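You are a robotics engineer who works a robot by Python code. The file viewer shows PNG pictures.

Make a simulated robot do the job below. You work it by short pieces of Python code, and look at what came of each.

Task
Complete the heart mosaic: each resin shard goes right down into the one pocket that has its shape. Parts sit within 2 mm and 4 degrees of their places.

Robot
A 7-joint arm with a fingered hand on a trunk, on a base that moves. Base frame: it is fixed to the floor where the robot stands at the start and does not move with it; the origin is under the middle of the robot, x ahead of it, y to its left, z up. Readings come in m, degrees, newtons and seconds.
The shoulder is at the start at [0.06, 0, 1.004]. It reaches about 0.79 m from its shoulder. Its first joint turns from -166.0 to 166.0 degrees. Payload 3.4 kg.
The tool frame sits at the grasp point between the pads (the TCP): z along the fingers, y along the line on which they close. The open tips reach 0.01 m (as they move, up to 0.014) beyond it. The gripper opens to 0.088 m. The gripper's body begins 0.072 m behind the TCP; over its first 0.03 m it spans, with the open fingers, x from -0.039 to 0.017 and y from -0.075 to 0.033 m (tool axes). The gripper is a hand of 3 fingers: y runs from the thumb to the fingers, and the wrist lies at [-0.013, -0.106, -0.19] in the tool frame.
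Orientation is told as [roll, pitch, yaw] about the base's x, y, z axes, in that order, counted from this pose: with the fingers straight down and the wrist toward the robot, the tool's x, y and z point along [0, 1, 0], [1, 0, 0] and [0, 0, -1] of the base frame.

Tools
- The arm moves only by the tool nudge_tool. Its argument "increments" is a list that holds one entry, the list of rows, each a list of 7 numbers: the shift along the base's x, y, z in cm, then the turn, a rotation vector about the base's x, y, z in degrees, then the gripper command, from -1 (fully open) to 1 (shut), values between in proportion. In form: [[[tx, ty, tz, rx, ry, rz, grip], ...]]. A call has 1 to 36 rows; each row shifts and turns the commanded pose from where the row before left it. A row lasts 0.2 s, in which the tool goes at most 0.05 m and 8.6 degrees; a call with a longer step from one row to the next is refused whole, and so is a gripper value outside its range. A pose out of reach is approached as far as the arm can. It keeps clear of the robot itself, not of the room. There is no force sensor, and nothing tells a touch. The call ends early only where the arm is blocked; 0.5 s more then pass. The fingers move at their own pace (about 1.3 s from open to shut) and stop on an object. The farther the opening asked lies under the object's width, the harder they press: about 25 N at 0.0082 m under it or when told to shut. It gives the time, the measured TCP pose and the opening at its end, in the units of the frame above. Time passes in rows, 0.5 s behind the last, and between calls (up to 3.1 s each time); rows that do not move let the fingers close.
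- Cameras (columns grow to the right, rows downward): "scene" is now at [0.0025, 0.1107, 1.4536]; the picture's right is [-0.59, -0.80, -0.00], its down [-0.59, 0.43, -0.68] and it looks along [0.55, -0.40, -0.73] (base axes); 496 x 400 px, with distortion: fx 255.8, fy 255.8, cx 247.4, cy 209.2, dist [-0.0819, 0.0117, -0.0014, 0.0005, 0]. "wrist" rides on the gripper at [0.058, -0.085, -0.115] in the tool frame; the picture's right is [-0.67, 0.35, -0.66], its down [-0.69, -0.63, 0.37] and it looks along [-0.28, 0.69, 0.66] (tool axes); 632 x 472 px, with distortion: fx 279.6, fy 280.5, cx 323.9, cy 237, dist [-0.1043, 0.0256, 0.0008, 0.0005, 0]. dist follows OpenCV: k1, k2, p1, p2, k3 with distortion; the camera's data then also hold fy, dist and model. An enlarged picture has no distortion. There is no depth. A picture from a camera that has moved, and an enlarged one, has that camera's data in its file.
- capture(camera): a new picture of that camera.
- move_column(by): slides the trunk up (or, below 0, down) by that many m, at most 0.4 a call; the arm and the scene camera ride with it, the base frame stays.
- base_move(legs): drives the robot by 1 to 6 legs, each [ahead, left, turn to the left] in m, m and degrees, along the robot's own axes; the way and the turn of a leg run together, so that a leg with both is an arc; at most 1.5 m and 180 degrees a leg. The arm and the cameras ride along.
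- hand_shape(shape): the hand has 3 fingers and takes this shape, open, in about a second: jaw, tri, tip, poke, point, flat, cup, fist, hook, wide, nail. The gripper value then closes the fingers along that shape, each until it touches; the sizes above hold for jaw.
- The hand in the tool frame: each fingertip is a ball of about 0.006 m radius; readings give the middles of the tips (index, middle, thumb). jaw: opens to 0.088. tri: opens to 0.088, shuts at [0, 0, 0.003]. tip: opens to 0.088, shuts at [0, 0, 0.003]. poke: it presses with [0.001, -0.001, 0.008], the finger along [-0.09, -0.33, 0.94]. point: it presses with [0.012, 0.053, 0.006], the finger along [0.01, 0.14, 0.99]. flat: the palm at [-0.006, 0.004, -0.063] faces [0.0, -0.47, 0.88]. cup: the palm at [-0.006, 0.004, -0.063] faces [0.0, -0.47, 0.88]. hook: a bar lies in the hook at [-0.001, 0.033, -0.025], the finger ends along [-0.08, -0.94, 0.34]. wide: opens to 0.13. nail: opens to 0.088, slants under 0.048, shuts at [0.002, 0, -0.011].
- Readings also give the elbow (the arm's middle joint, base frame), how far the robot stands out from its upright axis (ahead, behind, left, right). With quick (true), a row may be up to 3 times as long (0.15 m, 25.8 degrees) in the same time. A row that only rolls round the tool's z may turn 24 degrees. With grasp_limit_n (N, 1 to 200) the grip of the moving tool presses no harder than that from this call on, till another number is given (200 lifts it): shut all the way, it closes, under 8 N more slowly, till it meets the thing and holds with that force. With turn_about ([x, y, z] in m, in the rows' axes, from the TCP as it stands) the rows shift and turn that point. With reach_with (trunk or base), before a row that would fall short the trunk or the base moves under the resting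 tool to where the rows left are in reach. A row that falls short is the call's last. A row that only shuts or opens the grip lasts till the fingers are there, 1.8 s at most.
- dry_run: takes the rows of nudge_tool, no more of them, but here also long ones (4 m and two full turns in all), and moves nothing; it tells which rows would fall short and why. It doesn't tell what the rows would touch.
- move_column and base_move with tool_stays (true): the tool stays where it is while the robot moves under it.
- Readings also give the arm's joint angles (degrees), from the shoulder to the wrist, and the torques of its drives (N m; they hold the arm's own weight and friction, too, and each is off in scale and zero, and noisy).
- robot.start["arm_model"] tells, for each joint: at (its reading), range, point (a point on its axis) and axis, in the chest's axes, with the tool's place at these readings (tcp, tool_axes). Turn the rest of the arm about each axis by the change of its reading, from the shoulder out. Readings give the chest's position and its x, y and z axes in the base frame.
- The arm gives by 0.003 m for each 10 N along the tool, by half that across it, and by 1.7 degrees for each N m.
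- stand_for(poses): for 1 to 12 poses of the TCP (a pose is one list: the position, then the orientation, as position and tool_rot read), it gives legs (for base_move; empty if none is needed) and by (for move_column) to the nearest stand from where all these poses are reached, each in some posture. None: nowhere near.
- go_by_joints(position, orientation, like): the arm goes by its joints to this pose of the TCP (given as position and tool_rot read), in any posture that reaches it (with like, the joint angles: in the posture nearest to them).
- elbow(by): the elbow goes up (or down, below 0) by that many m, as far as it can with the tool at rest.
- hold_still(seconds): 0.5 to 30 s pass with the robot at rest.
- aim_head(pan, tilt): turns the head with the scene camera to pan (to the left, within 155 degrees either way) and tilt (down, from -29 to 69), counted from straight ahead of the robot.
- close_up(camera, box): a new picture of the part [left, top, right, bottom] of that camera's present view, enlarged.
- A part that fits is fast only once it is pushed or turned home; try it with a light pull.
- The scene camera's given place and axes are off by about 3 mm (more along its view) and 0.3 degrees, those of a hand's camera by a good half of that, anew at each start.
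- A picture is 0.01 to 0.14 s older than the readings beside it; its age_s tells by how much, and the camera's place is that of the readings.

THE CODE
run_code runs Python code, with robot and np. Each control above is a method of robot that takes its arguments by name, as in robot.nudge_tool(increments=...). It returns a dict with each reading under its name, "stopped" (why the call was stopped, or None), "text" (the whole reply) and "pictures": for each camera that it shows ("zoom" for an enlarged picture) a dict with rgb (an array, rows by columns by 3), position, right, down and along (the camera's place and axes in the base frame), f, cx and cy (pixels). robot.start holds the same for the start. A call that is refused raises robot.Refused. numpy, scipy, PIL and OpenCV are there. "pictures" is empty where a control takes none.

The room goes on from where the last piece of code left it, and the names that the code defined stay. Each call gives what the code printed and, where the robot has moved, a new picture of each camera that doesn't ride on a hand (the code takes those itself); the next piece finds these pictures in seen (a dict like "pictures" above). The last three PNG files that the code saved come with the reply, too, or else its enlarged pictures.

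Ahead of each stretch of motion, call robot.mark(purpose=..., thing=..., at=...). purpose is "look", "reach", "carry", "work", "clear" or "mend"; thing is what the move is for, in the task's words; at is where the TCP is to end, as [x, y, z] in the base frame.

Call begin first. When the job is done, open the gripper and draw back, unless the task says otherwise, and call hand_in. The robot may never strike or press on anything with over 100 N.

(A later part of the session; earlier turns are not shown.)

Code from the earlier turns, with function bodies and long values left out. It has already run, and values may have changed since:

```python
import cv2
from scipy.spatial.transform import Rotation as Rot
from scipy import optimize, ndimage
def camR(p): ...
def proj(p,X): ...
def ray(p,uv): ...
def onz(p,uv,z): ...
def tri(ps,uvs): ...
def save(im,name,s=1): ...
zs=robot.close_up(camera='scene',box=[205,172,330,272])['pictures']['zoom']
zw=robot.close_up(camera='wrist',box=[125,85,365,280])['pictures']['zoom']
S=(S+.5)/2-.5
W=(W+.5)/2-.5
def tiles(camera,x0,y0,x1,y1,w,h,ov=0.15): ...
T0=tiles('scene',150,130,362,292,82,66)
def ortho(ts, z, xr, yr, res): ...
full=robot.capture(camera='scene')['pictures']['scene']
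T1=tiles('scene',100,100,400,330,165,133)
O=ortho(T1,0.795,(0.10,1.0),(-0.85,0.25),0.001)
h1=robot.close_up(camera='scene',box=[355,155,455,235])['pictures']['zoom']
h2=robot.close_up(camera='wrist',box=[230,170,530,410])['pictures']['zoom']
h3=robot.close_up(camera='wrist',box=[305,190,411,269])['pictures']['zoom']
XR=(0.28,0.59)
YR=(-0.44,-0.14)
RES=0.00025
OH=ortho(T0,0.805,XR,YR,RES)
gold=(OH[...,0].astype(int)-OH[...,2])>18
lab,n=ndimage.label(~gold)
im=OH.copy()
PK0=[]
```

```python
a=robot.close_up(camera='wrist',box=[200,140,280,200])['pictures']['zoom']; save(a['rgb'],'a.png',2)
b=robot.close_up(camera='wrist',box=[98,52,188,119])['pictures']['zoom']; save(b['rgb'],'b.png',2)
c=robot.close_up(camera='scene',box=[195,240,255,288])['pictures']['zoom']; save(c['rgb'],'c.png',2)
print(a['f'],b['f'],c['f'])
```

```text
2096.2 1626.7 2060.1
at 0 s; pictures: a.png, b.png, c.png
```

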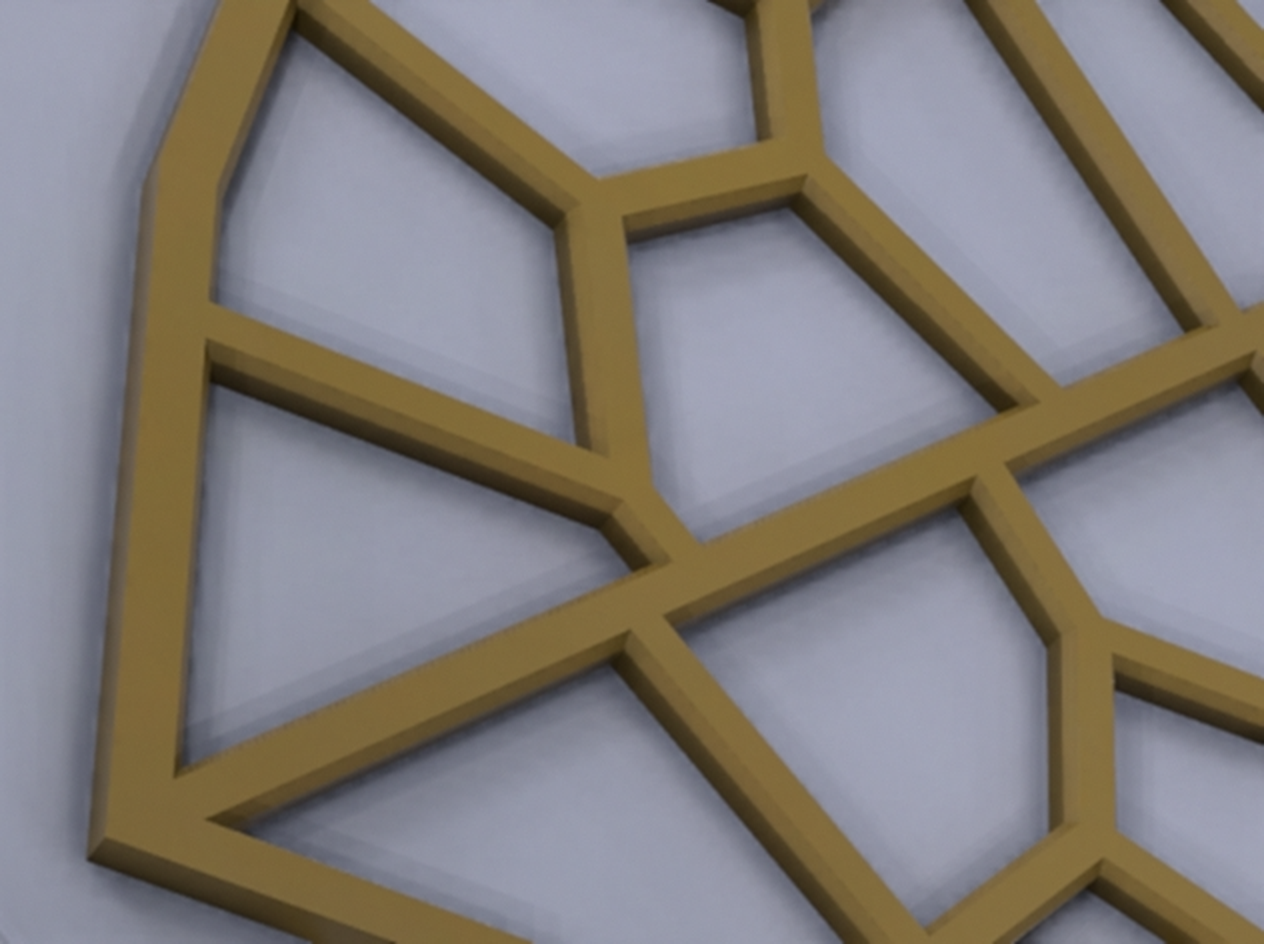

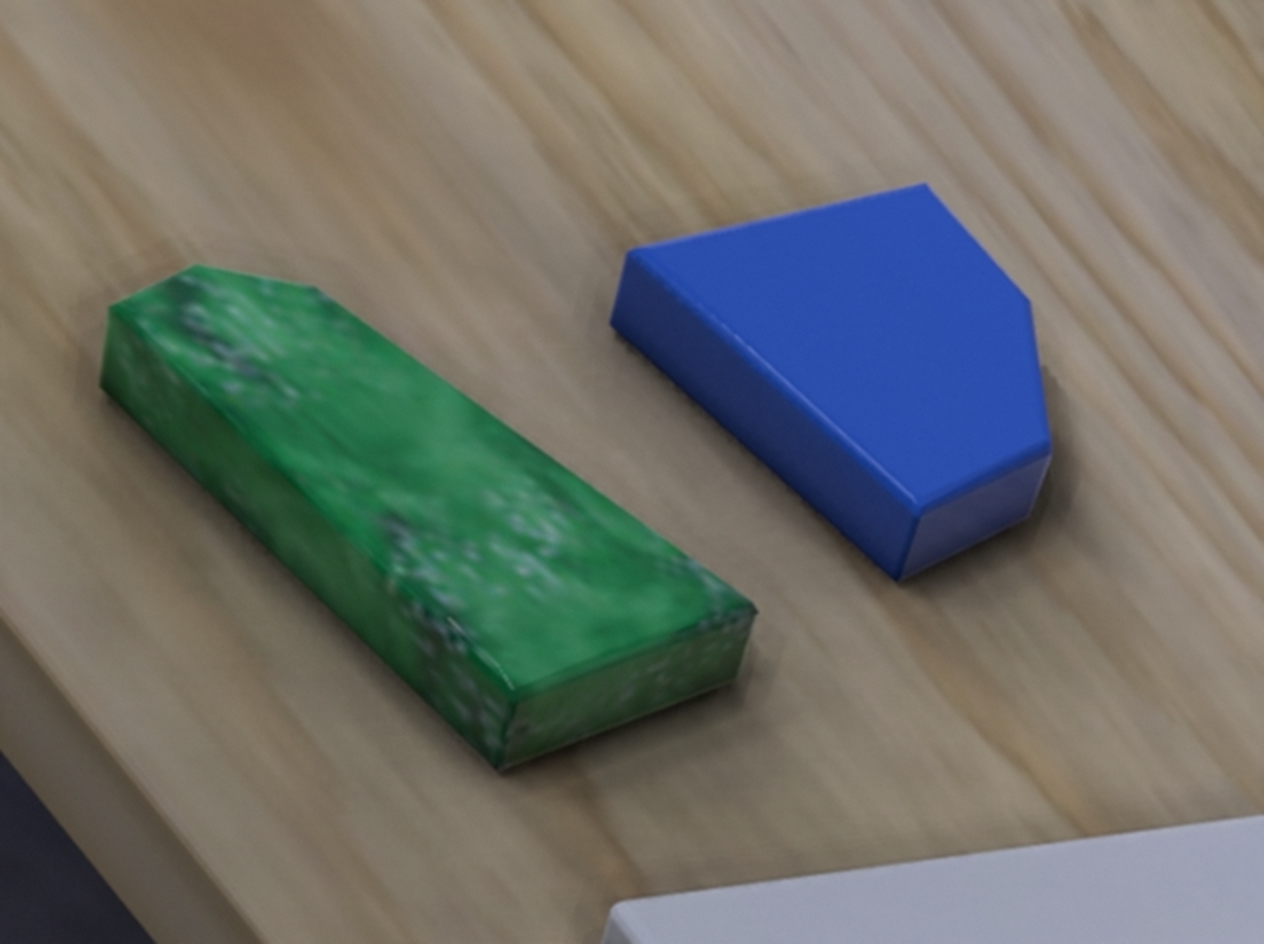

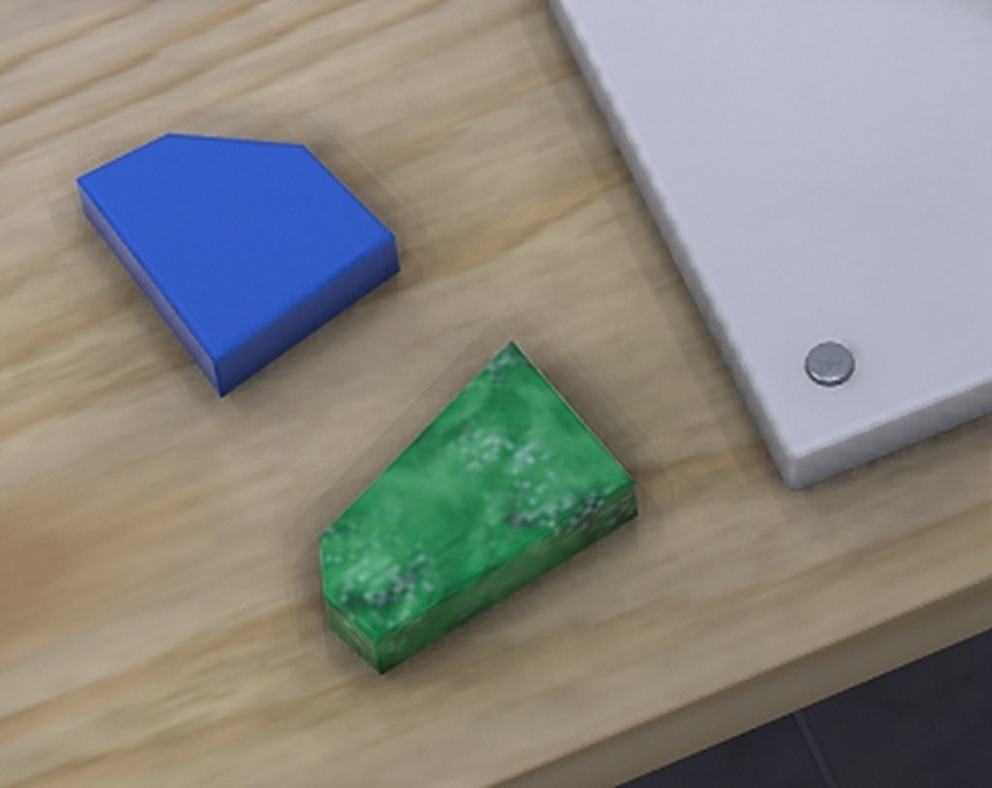

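```python
PKpx=[[(174,194),(283,120),(374,120),(364,283),(344,304)],
[(411,124),(429,125),(538,199),(571,263),(402,265)],
[(786,223),(840,211),(970,266),(1026,356),(833,372)],
[(740,231),(794,397),(762,465),(598,438),(628,299),(700,238)],
[(146,232),(323,346),(321,399),(304,425),(99,402),(94,356)],
[(589,306),(560,439),(358,382),(361,332),(385,307)],
[(1012,399),(906,552),(821,553),(791,479),(824,414)],
[(1055,398),(1053,571),(1024,623),(940,562)],
[(343,423),(553,481),(530,586),(389,593),(329,524),(325,450)],
[(103,444),(288,467),(293,527),(139,622),(116,569)],
[(552,655),(591,480),(752,506),(780,572),(630,679)],
[(305,563),(357,621),(329,722),(195,749),(155,653)],
[(835,593),(902,593),(999,663),(952,749),(922,779),(864,739)],
[(793,603),(821,744),(704,775),(654,701)],
[(522,626),(479,833),(459,833),(362,728),(392,633)],
[(545,699),(610,718),(674,808),(662,907),(504,885)],
[(331,758),(414,850),(289,935),(256,891),(210,782)],
[(887,811),(726,959),(698,919),(710,810),(834,775)],
[(447,870),(470,874),(418,1115),(307,961)],
[(696,986),(453,1128),(496,923),(661,945)]]
def area(P): return 0.5*np.sum(P[:,0]*np.roll(P[:,1],-1)-np.roll(P[:,0],-1)*P[:,1])
def ccw(P): return P if area(P)>0 else P[::-1].copy()
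def centroid(P):
    Q=np.roll(P,-1,0); c=P[:,0]*Q[:,1]-Q[:,0]*P[:,1]; return ((P+Q)*c[:,None]).sum(0)/(3*c.sum())
def lines(P):
    e=np.roll(P,-1,0)-P; n=np.c_[e[:,1],-e[:,0]]/np.linalg.norm(e,axis=1)[:,None]; return n,(n*P).sum(1)
def fromlines(n,d):
    return np.array([np.linalg.solve(np.array([n[i-1],n[i]]),[d[i-1],d[i]]) for i in range(len(d))])
def inset(P,c):
    n,d=lines(P); d=d-c; n=list(n); d=list(d)
    while True:
        Q=fromlines(np.array(n),np.array(d)); e=np.roll(Q,-1,0)-Q
        s=np.array([e[i]@np.array([-n[i][1],n[i][0]]) for i in range(len(d))])
        if s.min()>0: return Q
        i=s.argmin(); n.pop(i); d.pop(i)
C0=T0[0]['position']
ZF,WH,ZT,TH=0.8005,0.0045,0.7905,0.0125
PK=[]
for q in PKpx:
    q=np.array(q,float); P=ccw(np.c_[XR[1]-q[:,1]*RES,YR[1]-q[:,0]*RES])
    n,d=lines(P)
    for i in range(len(d)):
        if n[i]@C0[:2]<d[i]:  # far wall: edge seen at floor level
            s=(C0[2]-ZF)/(C0[2]-0.805); d[i]=n[i]@C0[:2]+(d[i]-n[i]@C0[:2])*s
    PK.append(fromlines(n,d))
# shards: silhouette -> top polygon
XS=(0.24,0.86);YS=(-0.66,0.01);RS=0.0003
OS=ortho(T0,ZT+TH,XS,YS,RS)
f=OS.astype(np.float32); wood=np.array([165,148,120.]); wood/=np.linalg.norm(wood)
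nw=np.linalg.norm(f-(f@wood)[...,None]*wood,axis=-1)/np.maximum(np.linalg.norm(f,axis=-1),30)
m=ndimage.binary_fill_holes(ndimage.binary_opening(nw>0.24,iterations=2))
lab,n=ndimage.label(m); SIL=[]
im=OS.copy()
for i in range(1,n+1):
    mm=lab==i; a=mm.sum()*RS**2*1e6
    if 500<a<4000:
        c=max(cv2.findContours(mm.astype(np.uint8),cv2.RETR_EXTERNAL,cv2.CHAIN_APPROX_NONE)[0],key=len)
        h=cv2.convexHull(c).reshape(-1,2); cv2.polylines(im,[h],True,(255,255,0),1)
        cv2.putText(im,str(len(SIL)),tuple(int(v) for v in h.mean(0)),0,1.5,(255,255,255),3)
        SIL.append(ccw(np.c_[XS[1]-h[:,1]*RS,YS[1]-h[:,0]*RS]))
print(len(SIL)); save(im,'a.png',0.65)
```

```text
20
at 0 s; pictures: a.png
```

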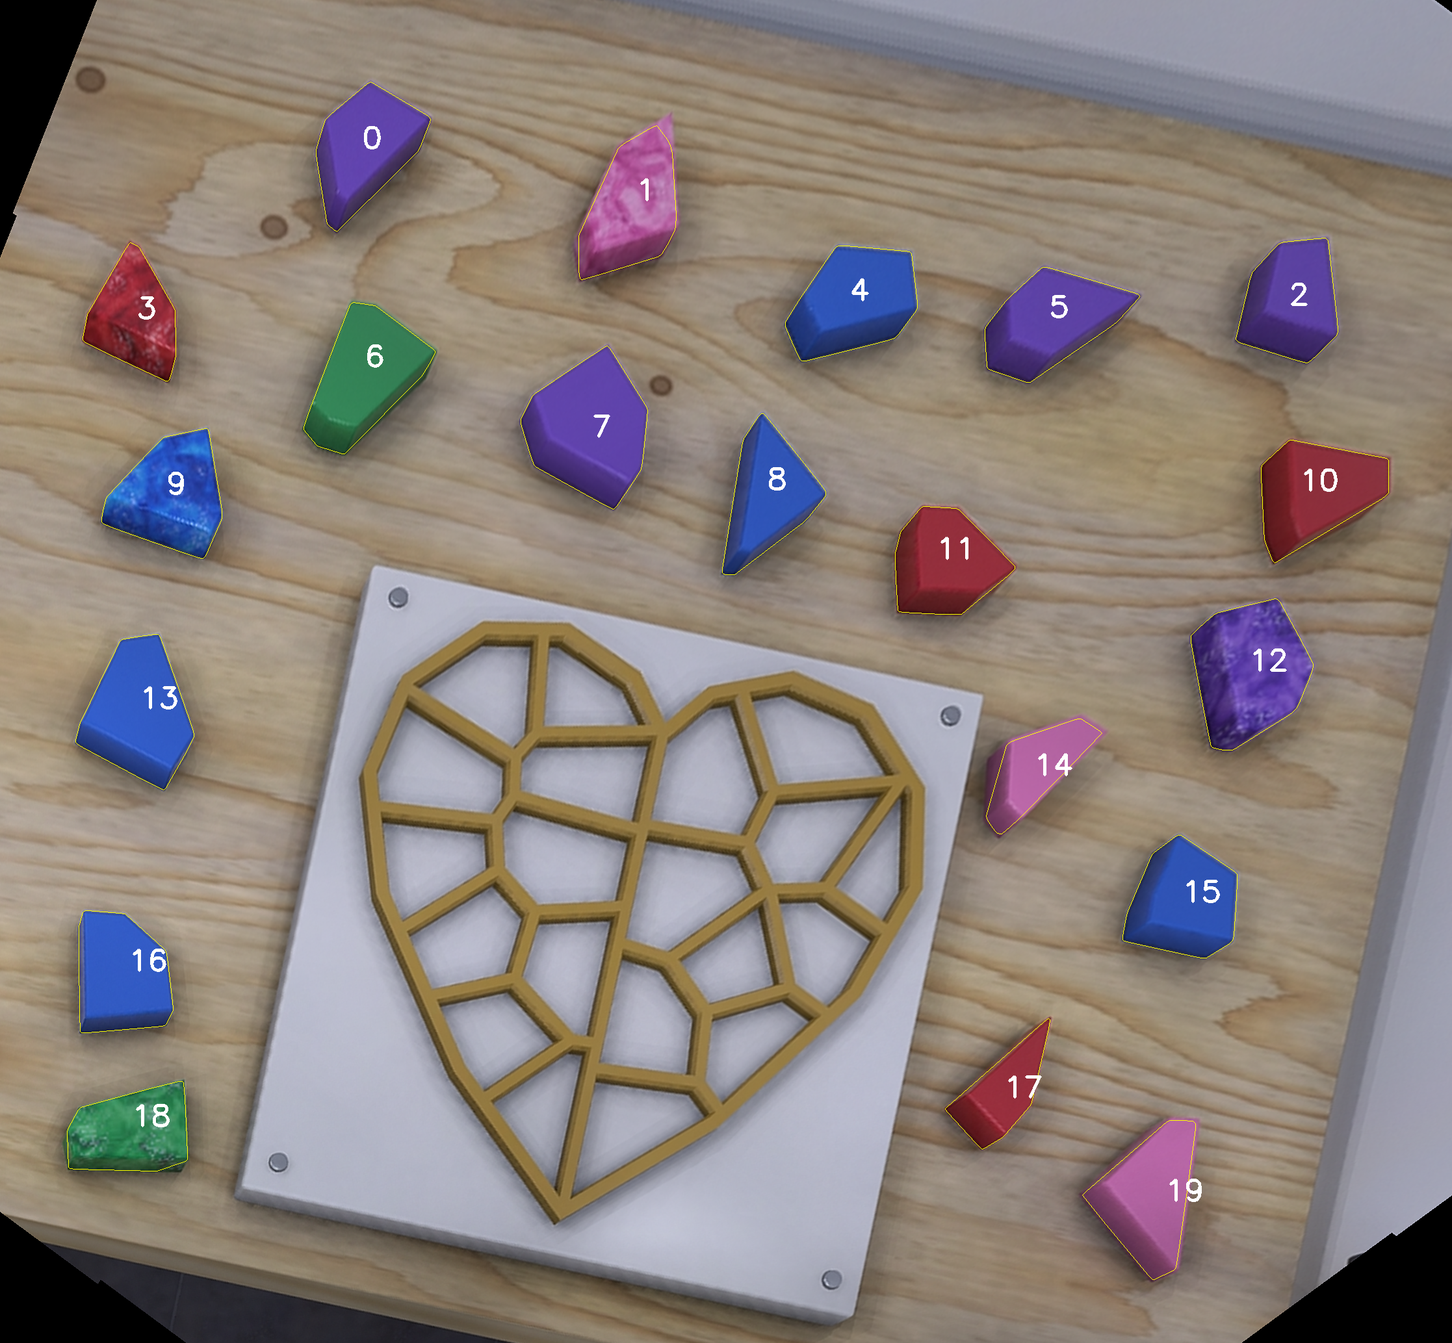

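```python
from scipy.optimize import linear_sum_assignment, least_squares
TA=np.linspace(0,2*np.pi,90,endpoint=False); DIR=np.c_[np.cos(TA),np.sin(TA)]
def R2(a): return np.array([[np.cos(a),-np.sin(a)],[np.sin(a),np.cos(a)]])
def silres(x,P,hs,th):
    Q=P@R2(x[2]).T+x[:2]; s=(C0[2]-(ZT+TH))/(C0[2]-(ZT+TH-th))
    B=C0[:2]+(Q-C0[:2])*s
    return (np.r_[Q,B]@DIR.T).max(0)-hs
def match(c,th,pairs=None):
    cost=np.full((20,20),9.); best={}
    for i,Sx in enumerate(SIL):
        hs=(Sx@DIR.T).max(0); c0=centroid(Sx)
        for j,P in enumerate(PK):
            if pairs is not None and pairs[i]!=j: continue
            Q=inset(P,c); Q=Q-centroid(P); bs=[]
            for a in np.radians(np.arange(0,360,4)):
                r=silres([*c0,a],Q,hs,th); t=-np.linalg.lstsq(DIR,r,rcond=None)[0]
                bs.append((np.std(r+DIR@t)**2+np.mean(r)**2,a,t))
            _,a,t=min(bs,key=lambda b:b[0])
            o=least_squares(silres,[*(c0+t),a],args=(Q,hs,th),x_scale=[1e-3,1e-3,.03])
            cost[i,j]=np.sqrt(np.mean(o.fun**2))*1e3; best[i,j]=o.x
    return cost,best
cost,best=match(0.0015,0.0125)
ri,ci=linear_sum_assignment(cost)
for i,j in zip(ri,ci):
    o=np.argsort(cost[i]); print(i,'->',j,cost[i,j].round(2),'| best',o[:3],cost[i,o[:3]].round(2),np.degrees(best[i,j][2]).round(0))
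for c in (0.001,0.0015,0.002,0.0025):
    print(c,[np.mean(match(c,th,ci)[0][ri,ci]).round(3) for th in (0.011,0.012,0.013,0.014,0.015)])
```

```text
0 -> 14 0.61 | best [14 11 15] [0.61 2.25 2.35] 327.0
1 -> 2 2.18 | best [ 2 18  6] [2.18 2.29 2.68] 92.0
2 -> 13 0.76 | best [13 12 16] [0.76 2.22 2.54] 241.0
3 -> 1 0.66 | best [ 1 12 17] [0.66 1.6  2.51] 334.0
4 -> 11 0.69 | best [11 14 15] [0.69 2.07 2.64] 163.0
5 -> 6 0.88 | best [ 6  5 15] [0.88 2.69 2.84] 339.0
6 -> 4 0.34 | best [4 3 8] [0.34 1.87 2.48] 256.0
7 -> 3 0.45 | best [ 3  4 10] [0.45 2.12 2.78] 223.0
8 -> 18 0.9 | best [18 19 10] [0.9  2.27 2.73] 184.0
9 -> 0 0.92 | best [ 0  9 15] [0.92 2.04 2.5 ] 13.0
10 -> 9 0.3 | best [ 9  0 15] [0.3  1.67 2.34] 357.0
11 -> 12 0.43 | best [12  1 16] [0.43 1.73 2.08] 213.0
12 -> 8 0.35 | best [ 8  4 10] [0.35 2.62 2.74] 116.0
13 -> 10 0.82 | best [10  3  4] [0.82 2.56 2.7 ] 74.0
14 -> 17 1.66 | best [17  1  7] [1.66 2.35 2.85] 3.0
15 -> 16 0.85 | best [16 15  9] [0.85 2.08 2.36] 314.0
16 -> 15 0.63 | best [15  5 10] [0.63 2.24 2.35] 13.0
17 -> 7 0.76 | best [ 7 17  6] [0.76 2.5  3.04] 348.0
18 -> 5 0.69 | best [ 5 15  8] [0.69 2.49 2.89] 15.0
19 -> 19 0.7 | best [19  2 18] [0.7  2.57 2.82] 52.0
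0.001 [np.float64(0.75), np.float64(0.604), np.float64(0.7), np.float64(1.015), np.float64(1.372)]
0.0015 [np.float64(1.127), np.float64(0.881), np.float64(0.709), np.float64(0.715), np.float64(0.919)]
0.002 [np.float64(1.635), np.float64(1.353), np.float64(1.108), np.float64(0.934), np.float64(0.894)]
0.0025 [np.float64(2.204), np.float64(1.898), np.float64(1.622), np.float64(1.387), np.float64(1.214)]
at 0 s; pictures: none, as the robot has not moved
```

```python
from scipy.sparse import lil_matrix
S2P={int(i):int(j) for i,j in zip(ri,ci)}; P2S={j:i for i,j in S2P.items()}
PC=[centroid(P) for P in PK]
# shards are indexed by their pocket from here on
SH=[None]*20
for j in range(20):
    x=best[P2S[j],j]; SH[j]=(inset(PK[j],0.001)-PC[j])@R2(x[2]).T+x[:2]
COL=[]
for j in range(20):
    c=centroid(SH[j]); r_,c_=int((XS[1]-c[0])/RS),int((YS[1]-c[1])/RS)
    COL.append(np.median(OS[r_-20:r_+20,c_-20:c_+20].reshape(-1,3),0))
CAL={'scene':np.zeros(6),'wrist':np.zeros(6)}
def mkshot(cam,ts,rd=None):
    return dict(cam=cam,ts=ts,R=camR(ts[0]),p=np.array(ts[0]['position'],float),d=np.zeros(6),rd=rd)
def pose(sh,cal=None,d=None):
    c=(CAL[sh['cam']] if cal is None else cal)+(sh['d'] if d is None else d)
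    return Rot.from_rotvec(c[3:]).as_matrix()@sh['R'], sh['p']+c[:3]@sh['R']
def nproj(Rp,X):
    c=(np.asarray(X)-Rp[1])@Rp[0].T; return c[...,:2]/c[...,2:3]
def measure(sh,A,B,inner,feat,rng,check=None,step=0.0007,margin=0.0012,Rp=None,minn=5,sig=1.2):
    """edge A-B (3D); inner: a 3D point on the inner side; feat(rgb) is high inside. rng in m. -> 2 normalised points, n, rms"""
    Rp=Rp or pose(sh); L=np.linalg.norm(B-A)
    if L<2*margin+0.0015: return None
    if min(((np.array([A,B])-Rp[1])@Rp[0][2]))<0.03: return None
    s=np.linspace(margin/L,1-margin/L,max(6,int(L/step))); X=A+(B-A)*s[:,None]
    a,b,c=nproj(Rp,np.array([A,B,inner])); q=nproj(Rp,X)
    t=(b-a)/np.linalg.norm(b-a); n=np.array([t[1],-t[0]])
    if n@(c-a)>0: n=-n
    dist=np.linalg.norm((A+B)/2-Rp[1]); off=np.full(len(q),np.nan); mar=np.zeros(len(q)); stg=np.zeros(len(q)); fs=[]
    for T in sh['ts']:
        f=T['f']; uv=q*f+[T['cx'],T['cy']]; H,W=T['rgb'].shape[:2]
        w=max(3,rng/dist*f); m=np.minimum(np.minimum(uv[:,0],W-1-uv[:,0]),np.minimum(uv[:,1],H-1-uv[:,1]))-w-7
        k=m>mar
        if not k.any(): continue
        o=np.arange(-np.ceil(w)-6,np.ceil(w)+6.01,0.5); g=(uv[k][:,None,:]+o[None,:,None]*n).astype(np.float32)
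        if 'fl' not in T: T['fl']=None
        pr=sum(cv2.remap(T['rgb'],g[...,0]+np.float32(e*t[0]),g[...,1]+np.float32(e*t[1]),cv2.INTER_LINEAR).astype(np.float32) for e in (-1,0,1))/3
        G=-ndimage.gaussian_filter1d(feat(pr),2*sig,axis=1,order=1)
        i=G[:,11:-11].argmax(1)+11; r=np.arange(len(i))
        y0,y1,y2=G[r,i-1],G[r,i],G[r,i+1]; de=0.5*(y0-y2)/np.minimum(y0-2*y1+y2,-1e-6)
        ok=(i>11)&(i<len(o)-12)&(y1>1.0)
        if check is not None: ok&=check(pr[r,i-8],pr[r,i+8])
        off[k]=np.where(ok,(o[i]+0.5*de.clip(-1,1))/f,np.nan); mar[k]=m[k]; fs.append(f)
    ok=np.isfinite(off)
    if ok.sum()<minn: return None
    u=(q-a)@t; tol=0.8/np.mean(fs); idx=np.where(ok)[0]; bi=None
    rs=np.random.RandomState(0)
    for _ in range(40):
        i,j=rs.choice(idx,2,replace=False)
        if abs(i-j)<2: continue
        sl=(off[j]-off[i])/(u[j]-u[i])
        if abs(sl)>0.3: continue
        inl=idx[np.abs(off[idx]-off[i]-sl*(u[idx]-u[i]))<tol]
        if bi is None or len(inl)>len(bi): bi=inl
    if bi is None or len(bi)<max(minn,0.5*len(idx)): return None
    cf=np.polyfit(u[bi],off[bi],1); um,us=u[bi].mean(),u[bi].std()
    pts=np.array([a+t*v+n*np.polyval(cf,v) for v in (um-us,um+us)])
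    return pts,len(bi),dist
def P3(p,z): return np.array([p[0],p[1],z])
def isgold(c): return (c[...,0]-c[...,2]>0.22*c[...,0])&(c[...,1]>0.62*c[...,0])&(c[...,1]>c[...,2])
def isgrey(c): return (np.ptp(c,axis=-1)<0.26*c.max(-1))&(c[...,2]>=c[...,0]-6)&(c.max(-1)>60)
def pocket_obs(sh,js,rng,G):
    out=[]; Rp=pose(sh)
    for j in js:
        P=G['PK'][j]; n,d=lines(P); c=centroid(P)
        for i in range(len(P)):
            near=n[i]@Rp[1][:2]>d[i]; z=G['ZF']+(G['WH'] if near else 0)
            m=measure(sh,P3(P[i],z),P3(P[(i+1)%len(P)],z),P3(c,z),lambda p:p[...,2]-0.3*p[...,0],rng,lambda a,b:isgrey(a)&isgold(b),Rp=Rp,margin=0.001)
            if m: out.append(('P',j,i,'t' if near else 'b',*m))
    return out
def colfeat(col,bg):
    w=bg/np.linalg.norm(bg); d=col-(col@w)*w; return d/np.linalg.norm(d)
def like(c,col,tol=0.3):
    u=c/np.maximum(np.linalg.norm(c,axis=-1,keepdims=True),1); g=np.ones(3)/3**.5; v=col/np.linalg.norm(col)
    uc=u-(u@g)[...,None]*g; vc=v-(v@g)*g; nu=np.linalg.norm(uc,axis=-1)
    return (uc@vc/np.maximum(nu,1e-6)/np.linalg.norm(vc)>0.8)&(nu>tol*np.linalg.norm(vc))
def iswood(c): return (c[...,0]>=c[...,1]-3)&(c[...,1]>=c[...,2]-6)&(c[...,2]>0.45*c[...,0])&(c[...,1]>0.7*c[...,0])&(c[...,0]>45)
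def sil_edges(P,zb,zt,cam):
    n,d=lines(P); fr=n@cam[:2]>d; E=[]
    for i in range(len(P)):
        z=zb if fr[i] else zt
        E.append((i,'b' if fr[i] else 't',P3(P[i],z),P3(P[(i+1)%len(P)],z)))
        if fr[i]!=fr[i-1]: E.append((i,'v',P3(P[i],zb),P3(P[i],zt)))
    return E
def shard_obs(sh,js,rng,G):
    out=[]; Rp=pose(sh)
    for j in js:
        P=G['SH'][j]; c=P3(centroid(P),G['ZT']+G['TH']/2); dv=colfeat(COL[j],wood)
        for i,k,A,B in sil_edges(P,G['ZT'],G['ZT']+G['TH'],Rp[1]):
            m=measure(sh,A,B,c,lambda p:p@dv,rng,lambda a,b:~iswood(a)&iswood(b),Rp=Rp,margin=0.0015 if k!='v' else 0.002)
            if m: out.append(('S',j,i,k,*m))
    return out
G=dict(PK=[p.copy() for p in PK],SH=[s.copy() for s in SH],ZF=ZF,WH=WH,ZT=ZT,TH=0.012)
s0=mkshot('scene',T0)
TW=tiles('wrist',95,30,400,330,106,79); w0=mkshot('wrist',TW); print(len(TW))
s0['obs']=pocket_obs(s0,range(20),0.0015,G)+shard_obs(s0,range(20),0.003,G)
print(len(s0['obs']),sum(len(p) for p in G['PK']),sum(o[0]=='P' for o in s0['obs']))
def mosaic(sh,f=900,box=None):
    ts=sh['ts']
    if box is None:
        box=[min(-t['cx']/t['f'] for t in ts),min(-t['cy']/t['f'] for t in ts),max((t['rgb'].shape[1]-t['cx'])/t['f'] for t in ts),max((t['rgb'].shape[0]-t['cy'])/t['f'] for t in ts)]
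    xs=np.arange(box[0],box[2],1/f);ys=np.arange(box[1],box[3],1/f); X,Y=np.meshgrid(xs,ys)
    acc=np.zeros(X.shape+(3,),np.float32); ws=np.zeros(X.shape,np.float32)
    for t in ts:
        u=(X*t['f']+t['cx']).astype(np.float32);v=(Y*t['f']+t['cy']).astype(np.float32);H,W=t['rgb'].shape[:2]
        w=np.clip(np.minimum(np.minimum(u,W-1-u),np.minimum(v,H-1-v)),0,None)**2
        src=t['rgb'] if t['f']<1.4*f else cv2.GaussianBlur(t['rgb'],(0,0),0.4*t['f']/f)
        acc+=cv2.remap(src,u,v,cv2.INTER_LINEAR)*w[...,None]; ws+=w
    return (acc/np.maximum(ws,1e-6)[...,None]).astype(np.uint8),(lambda n:(np.asarray(n)-box[:2])*f)
def dline(im,a,b,col,w=1):
    if np.abs(np.r_[a,b]).max()<1e5: cv2.line(im,tuple(np.round(np.asarray(a)*16).astype(int).tolist()),tuple(np.round(np.asarray(b)*16).astype(int).tolist()),col,w,cv2.LINE_AA,4)
def show(sh,name,f=900,box=None,js=range(20),pk=range(20),extra=None,obs=True):
    im,tp=mosaic(sh,f,box); Rp=pose(sh)
    for j in pk:
        P=G['PK'][j]; q=tp(nproj(Rp,np.c_[P,np.full(len(P),G['ZF']+G['WH'])]))
        for i in range(len(q)): dline(im,q[i-1],q[i],(255,0,0))
    for j in js:
        for i,k,A,B in sil_edges(G['SH'][j],G['ZT'],G['ZT']+G['TH'],Rp[1]): dline(im,*tp(nproj(Rp,np.array([A,B]))),(255,255,0))
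    if obs:
        for o in sh.get('obs',[]): dline(im,*tp(o[4]),(0,255,0))
    for A,B,c in (extra or []): dline(im,*tp(nproj(Rp,np.array([A,B]))),c)
    save(im,name)
show(s0,'a.png',1600); show(w0,'b.png',1100)
```

```text
20
238 100 100
at 0 s; pictures: a.png, b.png
```

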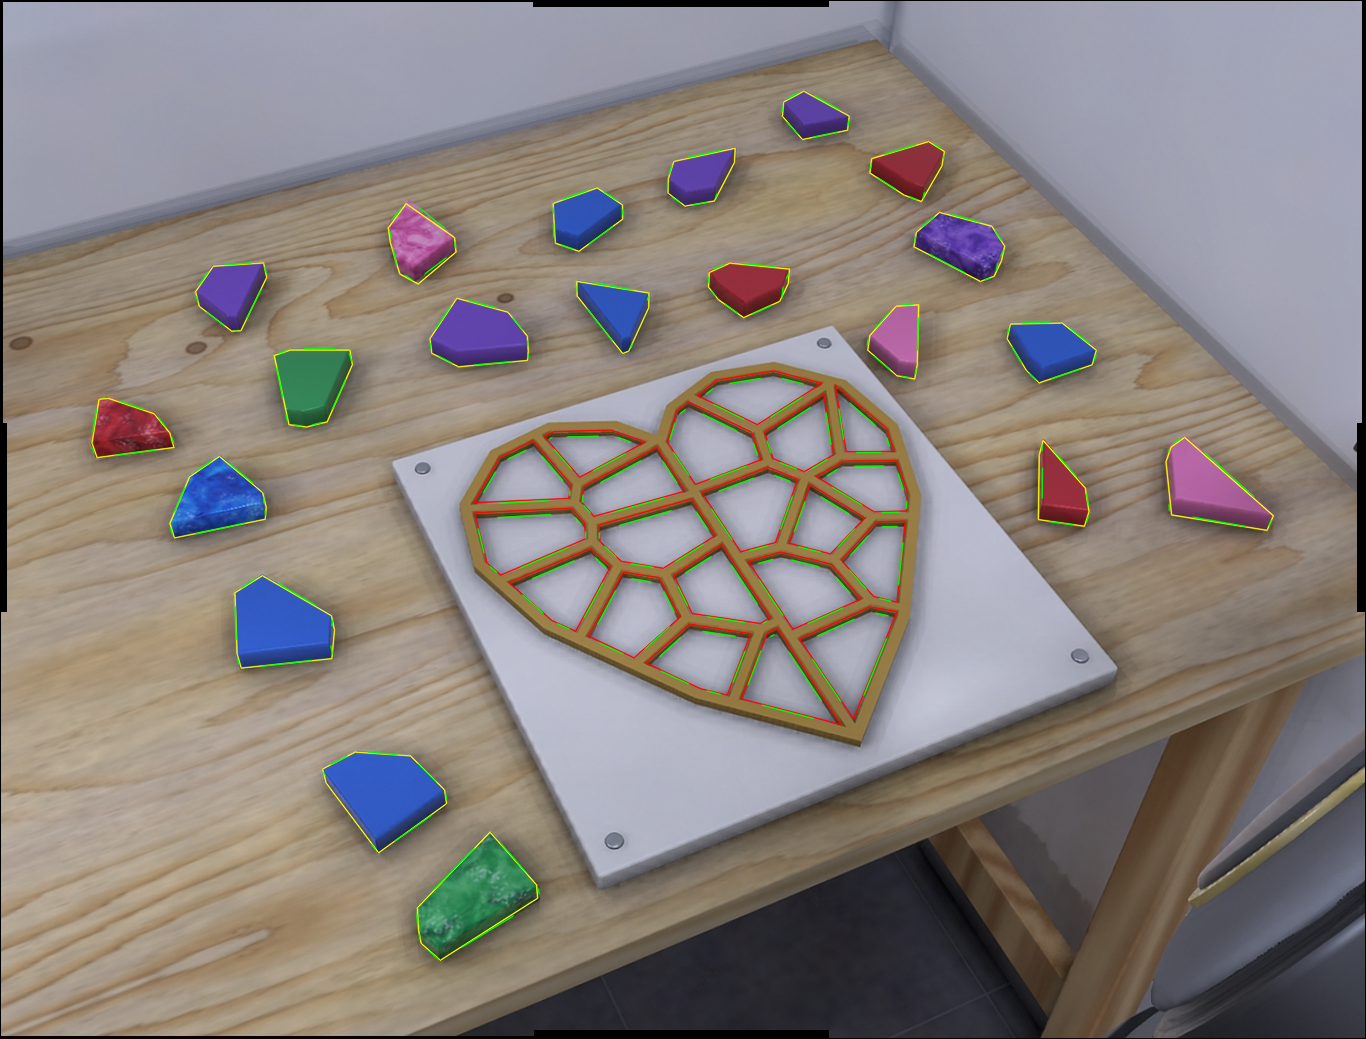

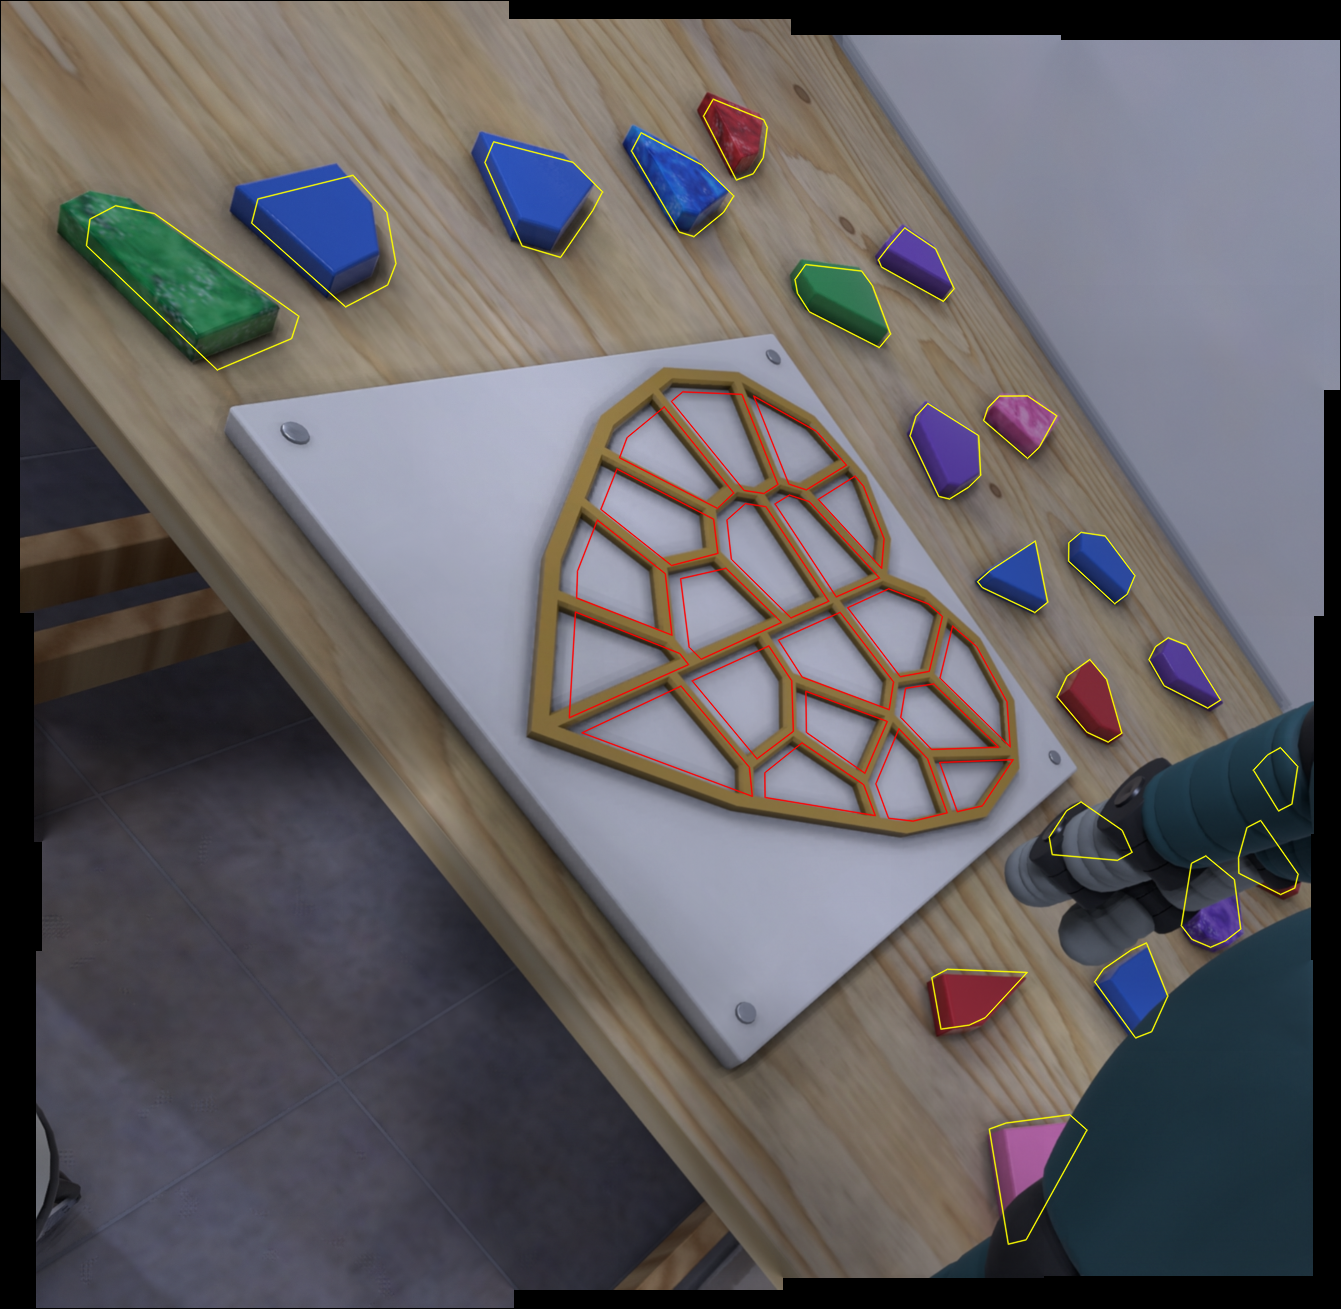

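```python
def BA(shots,G,free_shards=True,verbose=True,shot_sig=(0.0003,0.0006),fix=(),maxn=30):
    # parameters: cal(12), z(4), clearance(1), shot deltas, pocket lines, shard lines or poses
    x0=[*CAL['scene'],*CAL['wrist'],G['ZF'],G['WH'],G['ZT'],G['TH'],G.get('CL',0.001)]
    sg=[.003,.003,.005,*[.0052]*3,.0018,.0018,.003,*[.003]*3,.05,.01,.05,.01,.01]; mu=[0]*12+x0[12:17]
    for k in fix: sg[k]=1e-6; mu[k]=x0[k]
    ish=len(x0)
    for sh in shots:
        x0+=list(sh['d']); s=sh.get('sig',shot_sig); sg+=[s[0]]*3+[s[1]]*3; mu+=[0]*6
    ip=len(x0); cnt=[len(P) for P in G['PK']]; st=np.r_[0,np.cumsum(cnt)]; NE=st[-1]
    def enc(Ps):
        mids=np.concatenate([(P+np.roll(P,-1,0))/2 for P in Ps]); n=np.concatenate([lines(P)[0] for P in Ps]); return mids,np.arctan2(n[:,1],n[:,0])
    pm,pa=enc(G['PK']); x0+=[0]*NE+list(pa); mu+=[0]*NE+list(pa); sg+=[.01]*NE+[.1]*NE
    iS=len(x0); own=np.repeat(np.arange(20),cnt); prev=np.array([st[own[e]]+(e-st[own[e]]-1)%cnt[own[e]] for e in range(NE)])
    pc=np.array([centroid(P) for P in G['PK']])
    if free_shards:
        sm,sa=enc(G['SH']); x0+=[0]*NE+list(sa); mu+=[0]*NE+list(sa); sg+=[.01]*NE+[.1]*NE
    else:
        for j in range(20):
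            v=list(fitpose(inset(G['PK'][j],x0[16])-pc[j],G['SH'][j])); x0+=v; mu+=v; sg+=[.02,.02,.3]
    x0=np.array(x0,float);mu=np.array(mu,float);sg=np.array(sg)
    O=[(k,)+o for k,sh in enumerate(shots) for o in sh['obs']]
    k_=np.array([o[0] for o in O]); isS=np.array([o[1]=='S' for o in O]); e_=np.array([st[o[2]]+o[3] for o in O]); ty=np.array([o[4] for o in O])
    pts=np.array([o[5] for o in O]); nn=np.array([o[6] for o in O]); ds=np.array([o[7] for o in O])
    sig=np.array([0.35/shots[k]['ts'][0]['f'] for k in k_])*np.sqrt(1+12/nn); sig=np.hypot(sig,0.00006/ds)*np.where(isS,1.5,1)
    def geo(x):
        a=x[ip+NE:ip+2*NE]; n=np.c_[np.cos(a),np.sin(a)]; d=(n*pm).sum(1)+x[ip:ip+NE]
        if free_shards:
            a2=x[iS+NE:iS+2*NE]; n2=np.c_[np.cos(a2),np.sin(a2)]; d2=(n2*sm).sum(1)+x[iS:iS+NE]
        else:
            q=x[iS:].reshape(20,3)[own]; a2=a+q[:,2]; n2=np.c_[np.cos(a2),np.sin(a2)]; d2=d-(n*pc[own]).sum(1)-x[16]+(n2*q[:,:2]).sum(1)
        return n,d,n2,d2
    def verts(n,d):
        return np.linalg.solve(np.stack([n[prev],n],1),np.stack([d[prev],d],1)[...,None])[...,0]
    def fun(x):
        n,d,n2,d2=geo(x); N=np.where(isS[:,None],n2[e_],n[e_]); D=np.where(isS,d2[e_],d[e_])
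        z=np.where(isS,x[14]+x[15]*(ty=='t'),x[12]+x[13]*(ty=='t'))
        A=np.c_[N*D[:,None],z]; U=np.c_[-N[:,1],N[:,0],0*z]; v=ty=='v'
        A[v,:2]=verts(n2,d2)[e_[v]]; U[v]=[0,0,1]
        Rs=[pose(sh,x[0:6] if sh['cam']=='scene' else x[6:12],x[ish+6*k:ish+6*k+6]) for k,sh in enumerate(shots)]
        R=np.array([r[0] for r in Rs])[k_]; p=np.array([r[1] for r in Rs])[k_]
        l=np.einsum('nij,nj->ni',R,np.cross(A-p,U)); l/=np.linalg.norm(l[:,:2],axis=1)[:,None]
        r=(np.einsum('nkj,nj->nk',pts,l[:,:2])+l[:,2:3])/sig[:,None]
        return r.ravel()
    x=x0.copy()
    for it in range(maxn):
        r=fun(x); J=np.empty((len(r),len(x)))
        for i in range(len(x)):
            y=x.copy(); y[i]+=1e-6; J[:,i]=(fun(y)-r)/1e-6
        sc=max(2,1.5*np.median(np.abs(r))*1.48); rr=np.repeat(np.abs(r.reshape(-1,2)).max(1),2); w=1/(1+(rr/sc)**2)
        H=J.T@(J*w[:,None])+np.diag(1/sg**2); dx=-np.linalg.solve(H,J.T@(w*r)+(x-mu)/sg**2); x+=dx
        if np.abs(dx[:17]).max()<5e-6: break
    sd=np.sqrt(np.diag(np.linalg.inv(H))); r=fun(x).reshape(-1,2)
    CAL['scene']=x[:6].copy(); CAL['wrist']=x[6:12].copy()
    G.update(ZF=x[12],WH=x[13],ZT=x[14],TH=x[15],CL=x[16])
    for k,sh in enumerate(shots): sh['d']=x[ish+6*k:ish+6*k+6].copy()
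    n,d,n2,d2=geo(x); V=verts(n,d); V2=verts(n2,d2)
    G['PK']=[V[st[j]:st[j+1]] for j in range(20)]; G['SH']=[V2[st[j]:st[j+1]] for j in range(20)]
    if verbose:
        u=np.r_[[1e3]*3,[57.3]*3]
        print('it',it,'scene',(x[:6]*u).round(2),'+-',(sd[:6]*u).round(2)); print('wrist',(x[6:12]*u).round(2),'+-',(sd[6:12]*u).round(2))
        print('ZF WH ZT TH CL',(x[12:17]*1e3).round(2),'+-',(sd[12:17]*1e3).round(2))
        for k,sh in enumerate(shots):
            m=k_==k; print(k,sh['cam'],m.sum(),'med',np.median(np.abs(r[m])).round(2),'out',(np.abs(r[m]).max(1)>4).sum(),(sh['d']*u).round(2))
    return O,r
def fitpose(A,B):
    # rigid pose of polygon A onto B by their edge lines
    na,da=lines(A); nb,db=lines(B); L=np.linalg.norm(np.roll(A,-1,0)-A,axis=1)
    an=np.angle(np.sum(L**2*np.exp(1j*(np.arctan2(nb[:,1],nb[:,0])-np.arctan2(na[:,1],na[:,0])))))
    t=centroid(B)-R2(an)@centroid(A); return np.array([*t,an])
# coarse alignment of the wrist view by the screws
Xs=onz(zs,S[:4],0.802); nw_=(W[:4]-[zw['cx'],zw['cy']])/zw['f']
o=least_squares(lambda c:np.r_[(nproj(pose(w0,c),Xs)-nw_).ravel()/0.0005,c/np.r_[[.005]*3,[.01]*3]],np.zeros(6)); CAL['wrist']=o.x; print(o.x.round(4),o.fun.round(1))
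VIS0=[j for j in range(20) if j not in (13,17,9)]
for rng in (0.003,0.0015):
    s0['obs']=pocket_obs(s0,range(20),0.0012,G)+shard_obs(s0,range(20),rng,G)
    w0['obs']=pocket_obs(w0,range(20),min(rng,0.002),G)+shard_obs(w0,VIS0,rng,G)
    O_,r_=BA([s0,w0],G)
for j in range(20):
    P,Sx=G['PK'][j],G['SH'][j]; x=fitpose(P,Sx); Q=(Sx-x[:2])@R2(x[2]); n,d=lines(P); mid=(Q+np.roll(Q,-1,0))/2
    print(j,'gap mm',((d-(n*mid).sum(1))*1e3).round(2),'len',(np.linalg.norm(np.roll(Sx,-1,0)-Sx,axis=1)*1e3).round(0))
```

```text
[ 0.0034  0.0012  0.0113 -0.0036  0.0026  0.0008] [ 1.2 -0.1 -1.1  0.2  0.6 -0.5 -0.7  0.4  0.7  0.2  2.3 -0.4  0.3  0.1]
it 6 scene [-1.35  0.55 -3.61 -0.14 -0.1  -0.02] +- [1.59 1.64 2.79 0.08 0.1  0.1 ]
wrist [ 1.75 -0.64  6.74 -0.15 -0.13 -0.02] +- [1.39 1.32 1.98 0.08 0.07 0.09]
ZF WH ZT TH CL [806.1    3.65 792.57  12.46   1.  ] +- [ 2.17  0.12  2.18  0.12 10.  ]
0 scene 238 med 0.21 out 2 [-0.01  0.01 -0.01 -0.   -0.   -0.  ]
1 wrist 205 med 0.21 out 1 [ 0.05 -0.02  0.07 -0.01 -0.01 -0.  ]
it 2 scene [-1.5   0.98 -5.85 -0.13 -0.12 -0.05] +- [1.58 1.63 2.79 0.08 0.1  0.1 ]
wrist [ 1.37 -0.1   5.25 -0.14 -0.13 -0.04] +- [1.39 1.32 1.97 0.08 0.07 0.09]
ZF WH ZT TH CL [805.81   3.69 792.2   12.54   1.  ] +- [ 2.16  0.12  2.17  0.12 10.  ]
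0 scene 238 med 0.2 out 1 [-0.01  0.01 -0.02 -0.   -0.   -0.  ]
1 wrist 205 med 0.2 out 0 [ 0.04 -0.    0.05 -0.01 -0.01 -0.  ]
0 gap mm [0.83 0.72 0.82 0.75 0.69] len [10. 40. 21. 38. 51.]
1 gap mm [0.51 0.87 0.66 0.58 0.69] len [45. 20. 35.  5. 38.]
2 gap mm [0.62 0.74 0.72 0.6  0.95] len [53. 29. 35. 18. 41.]
3 gap mm [0.92 0.73 0.78 1.1  0.67 0.9 ] len [27. 35. 41. 22. 43.  9.]
4 gap mm [1.22 0.8  0.85 1.02 0.92 0.79] len [11. 50. 10. 13. 52. 36.]
5 gap mm [0.82 1.11 0.72 0.83 0.66] len [11. 13. 53. 37. 50.]
6 gap mm [1.01 1.18 0.51 0.89 0.55] len [23. 19. 21. 50. 48.]
7 gap mm [1.22 1.34 0.46 0.82] len [26. 20. 41. 53.]
8 gap mm [0.93 1.04 0.38 1.12 0.61 0.52] len [21. 21. 35. 29. 54. 10.]
9 gap mm [-0.06  1.24  0.81  0.98  1.16] len [11. 47. 16. 48. 35.]
10 gap mm [0.84 0.8  0.99 0.91 1.06] len [49. 17. 43. 47. 19.]
11 gap mm [0.45 0.52 0.72 0.39 0.64] len [26. 34. 28. 20. 46.]
12 gap mm [0.63 1.07 0.82 0.66 1.05 0.64] len [16. 12. 27. 29. 20. 39.]
13 gap mm [1.02 0.72 0.77 0.58] len [22. 33. 36. 45.]
14 gap mm [0.8  0.92 0.58 0.73 0.92] len [27. 35.  6. 55. 33.]
15 gap mm [1.03 0.63 0.85 0.88 0.64] len [41. 27. 27. 18. 49.]
16 gap mm [0.77 0.64 0.73 0.71 0.6 ] len [30. 14. 40. 31. 33.]
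17 gap mm [1.06 0.33 1.32 0.52 0.61] len [35. 28. 11. 57. 14.]
18 gap mm [ 0.5   0.73 -0.62  1.07] len [48. 66.  4. 46.]
19 gap mm [0.71 0.6  0.36 1.08] len [43. 54. 72. 13.]
at 0 s; pictures: none, as the robot has not moved
```

```python
a=robot.close_up(camera='wrist',box=[0,0,400,472])['pictures']['zoom']; save(a['rgb'],'a.png',2)
b=robot.close_up(camera='scene',box=[120,220,400,400])['pictures']['zoom']; save(b['rgb'],'b.png',2.5)
ZA,ZB=a,b
print(a['rgb'].shape,b['rgb'].shape)
```

```text
(472, 632, 3) (394, 496, 3)
at 0 s; pictures: a.png, b.png
```

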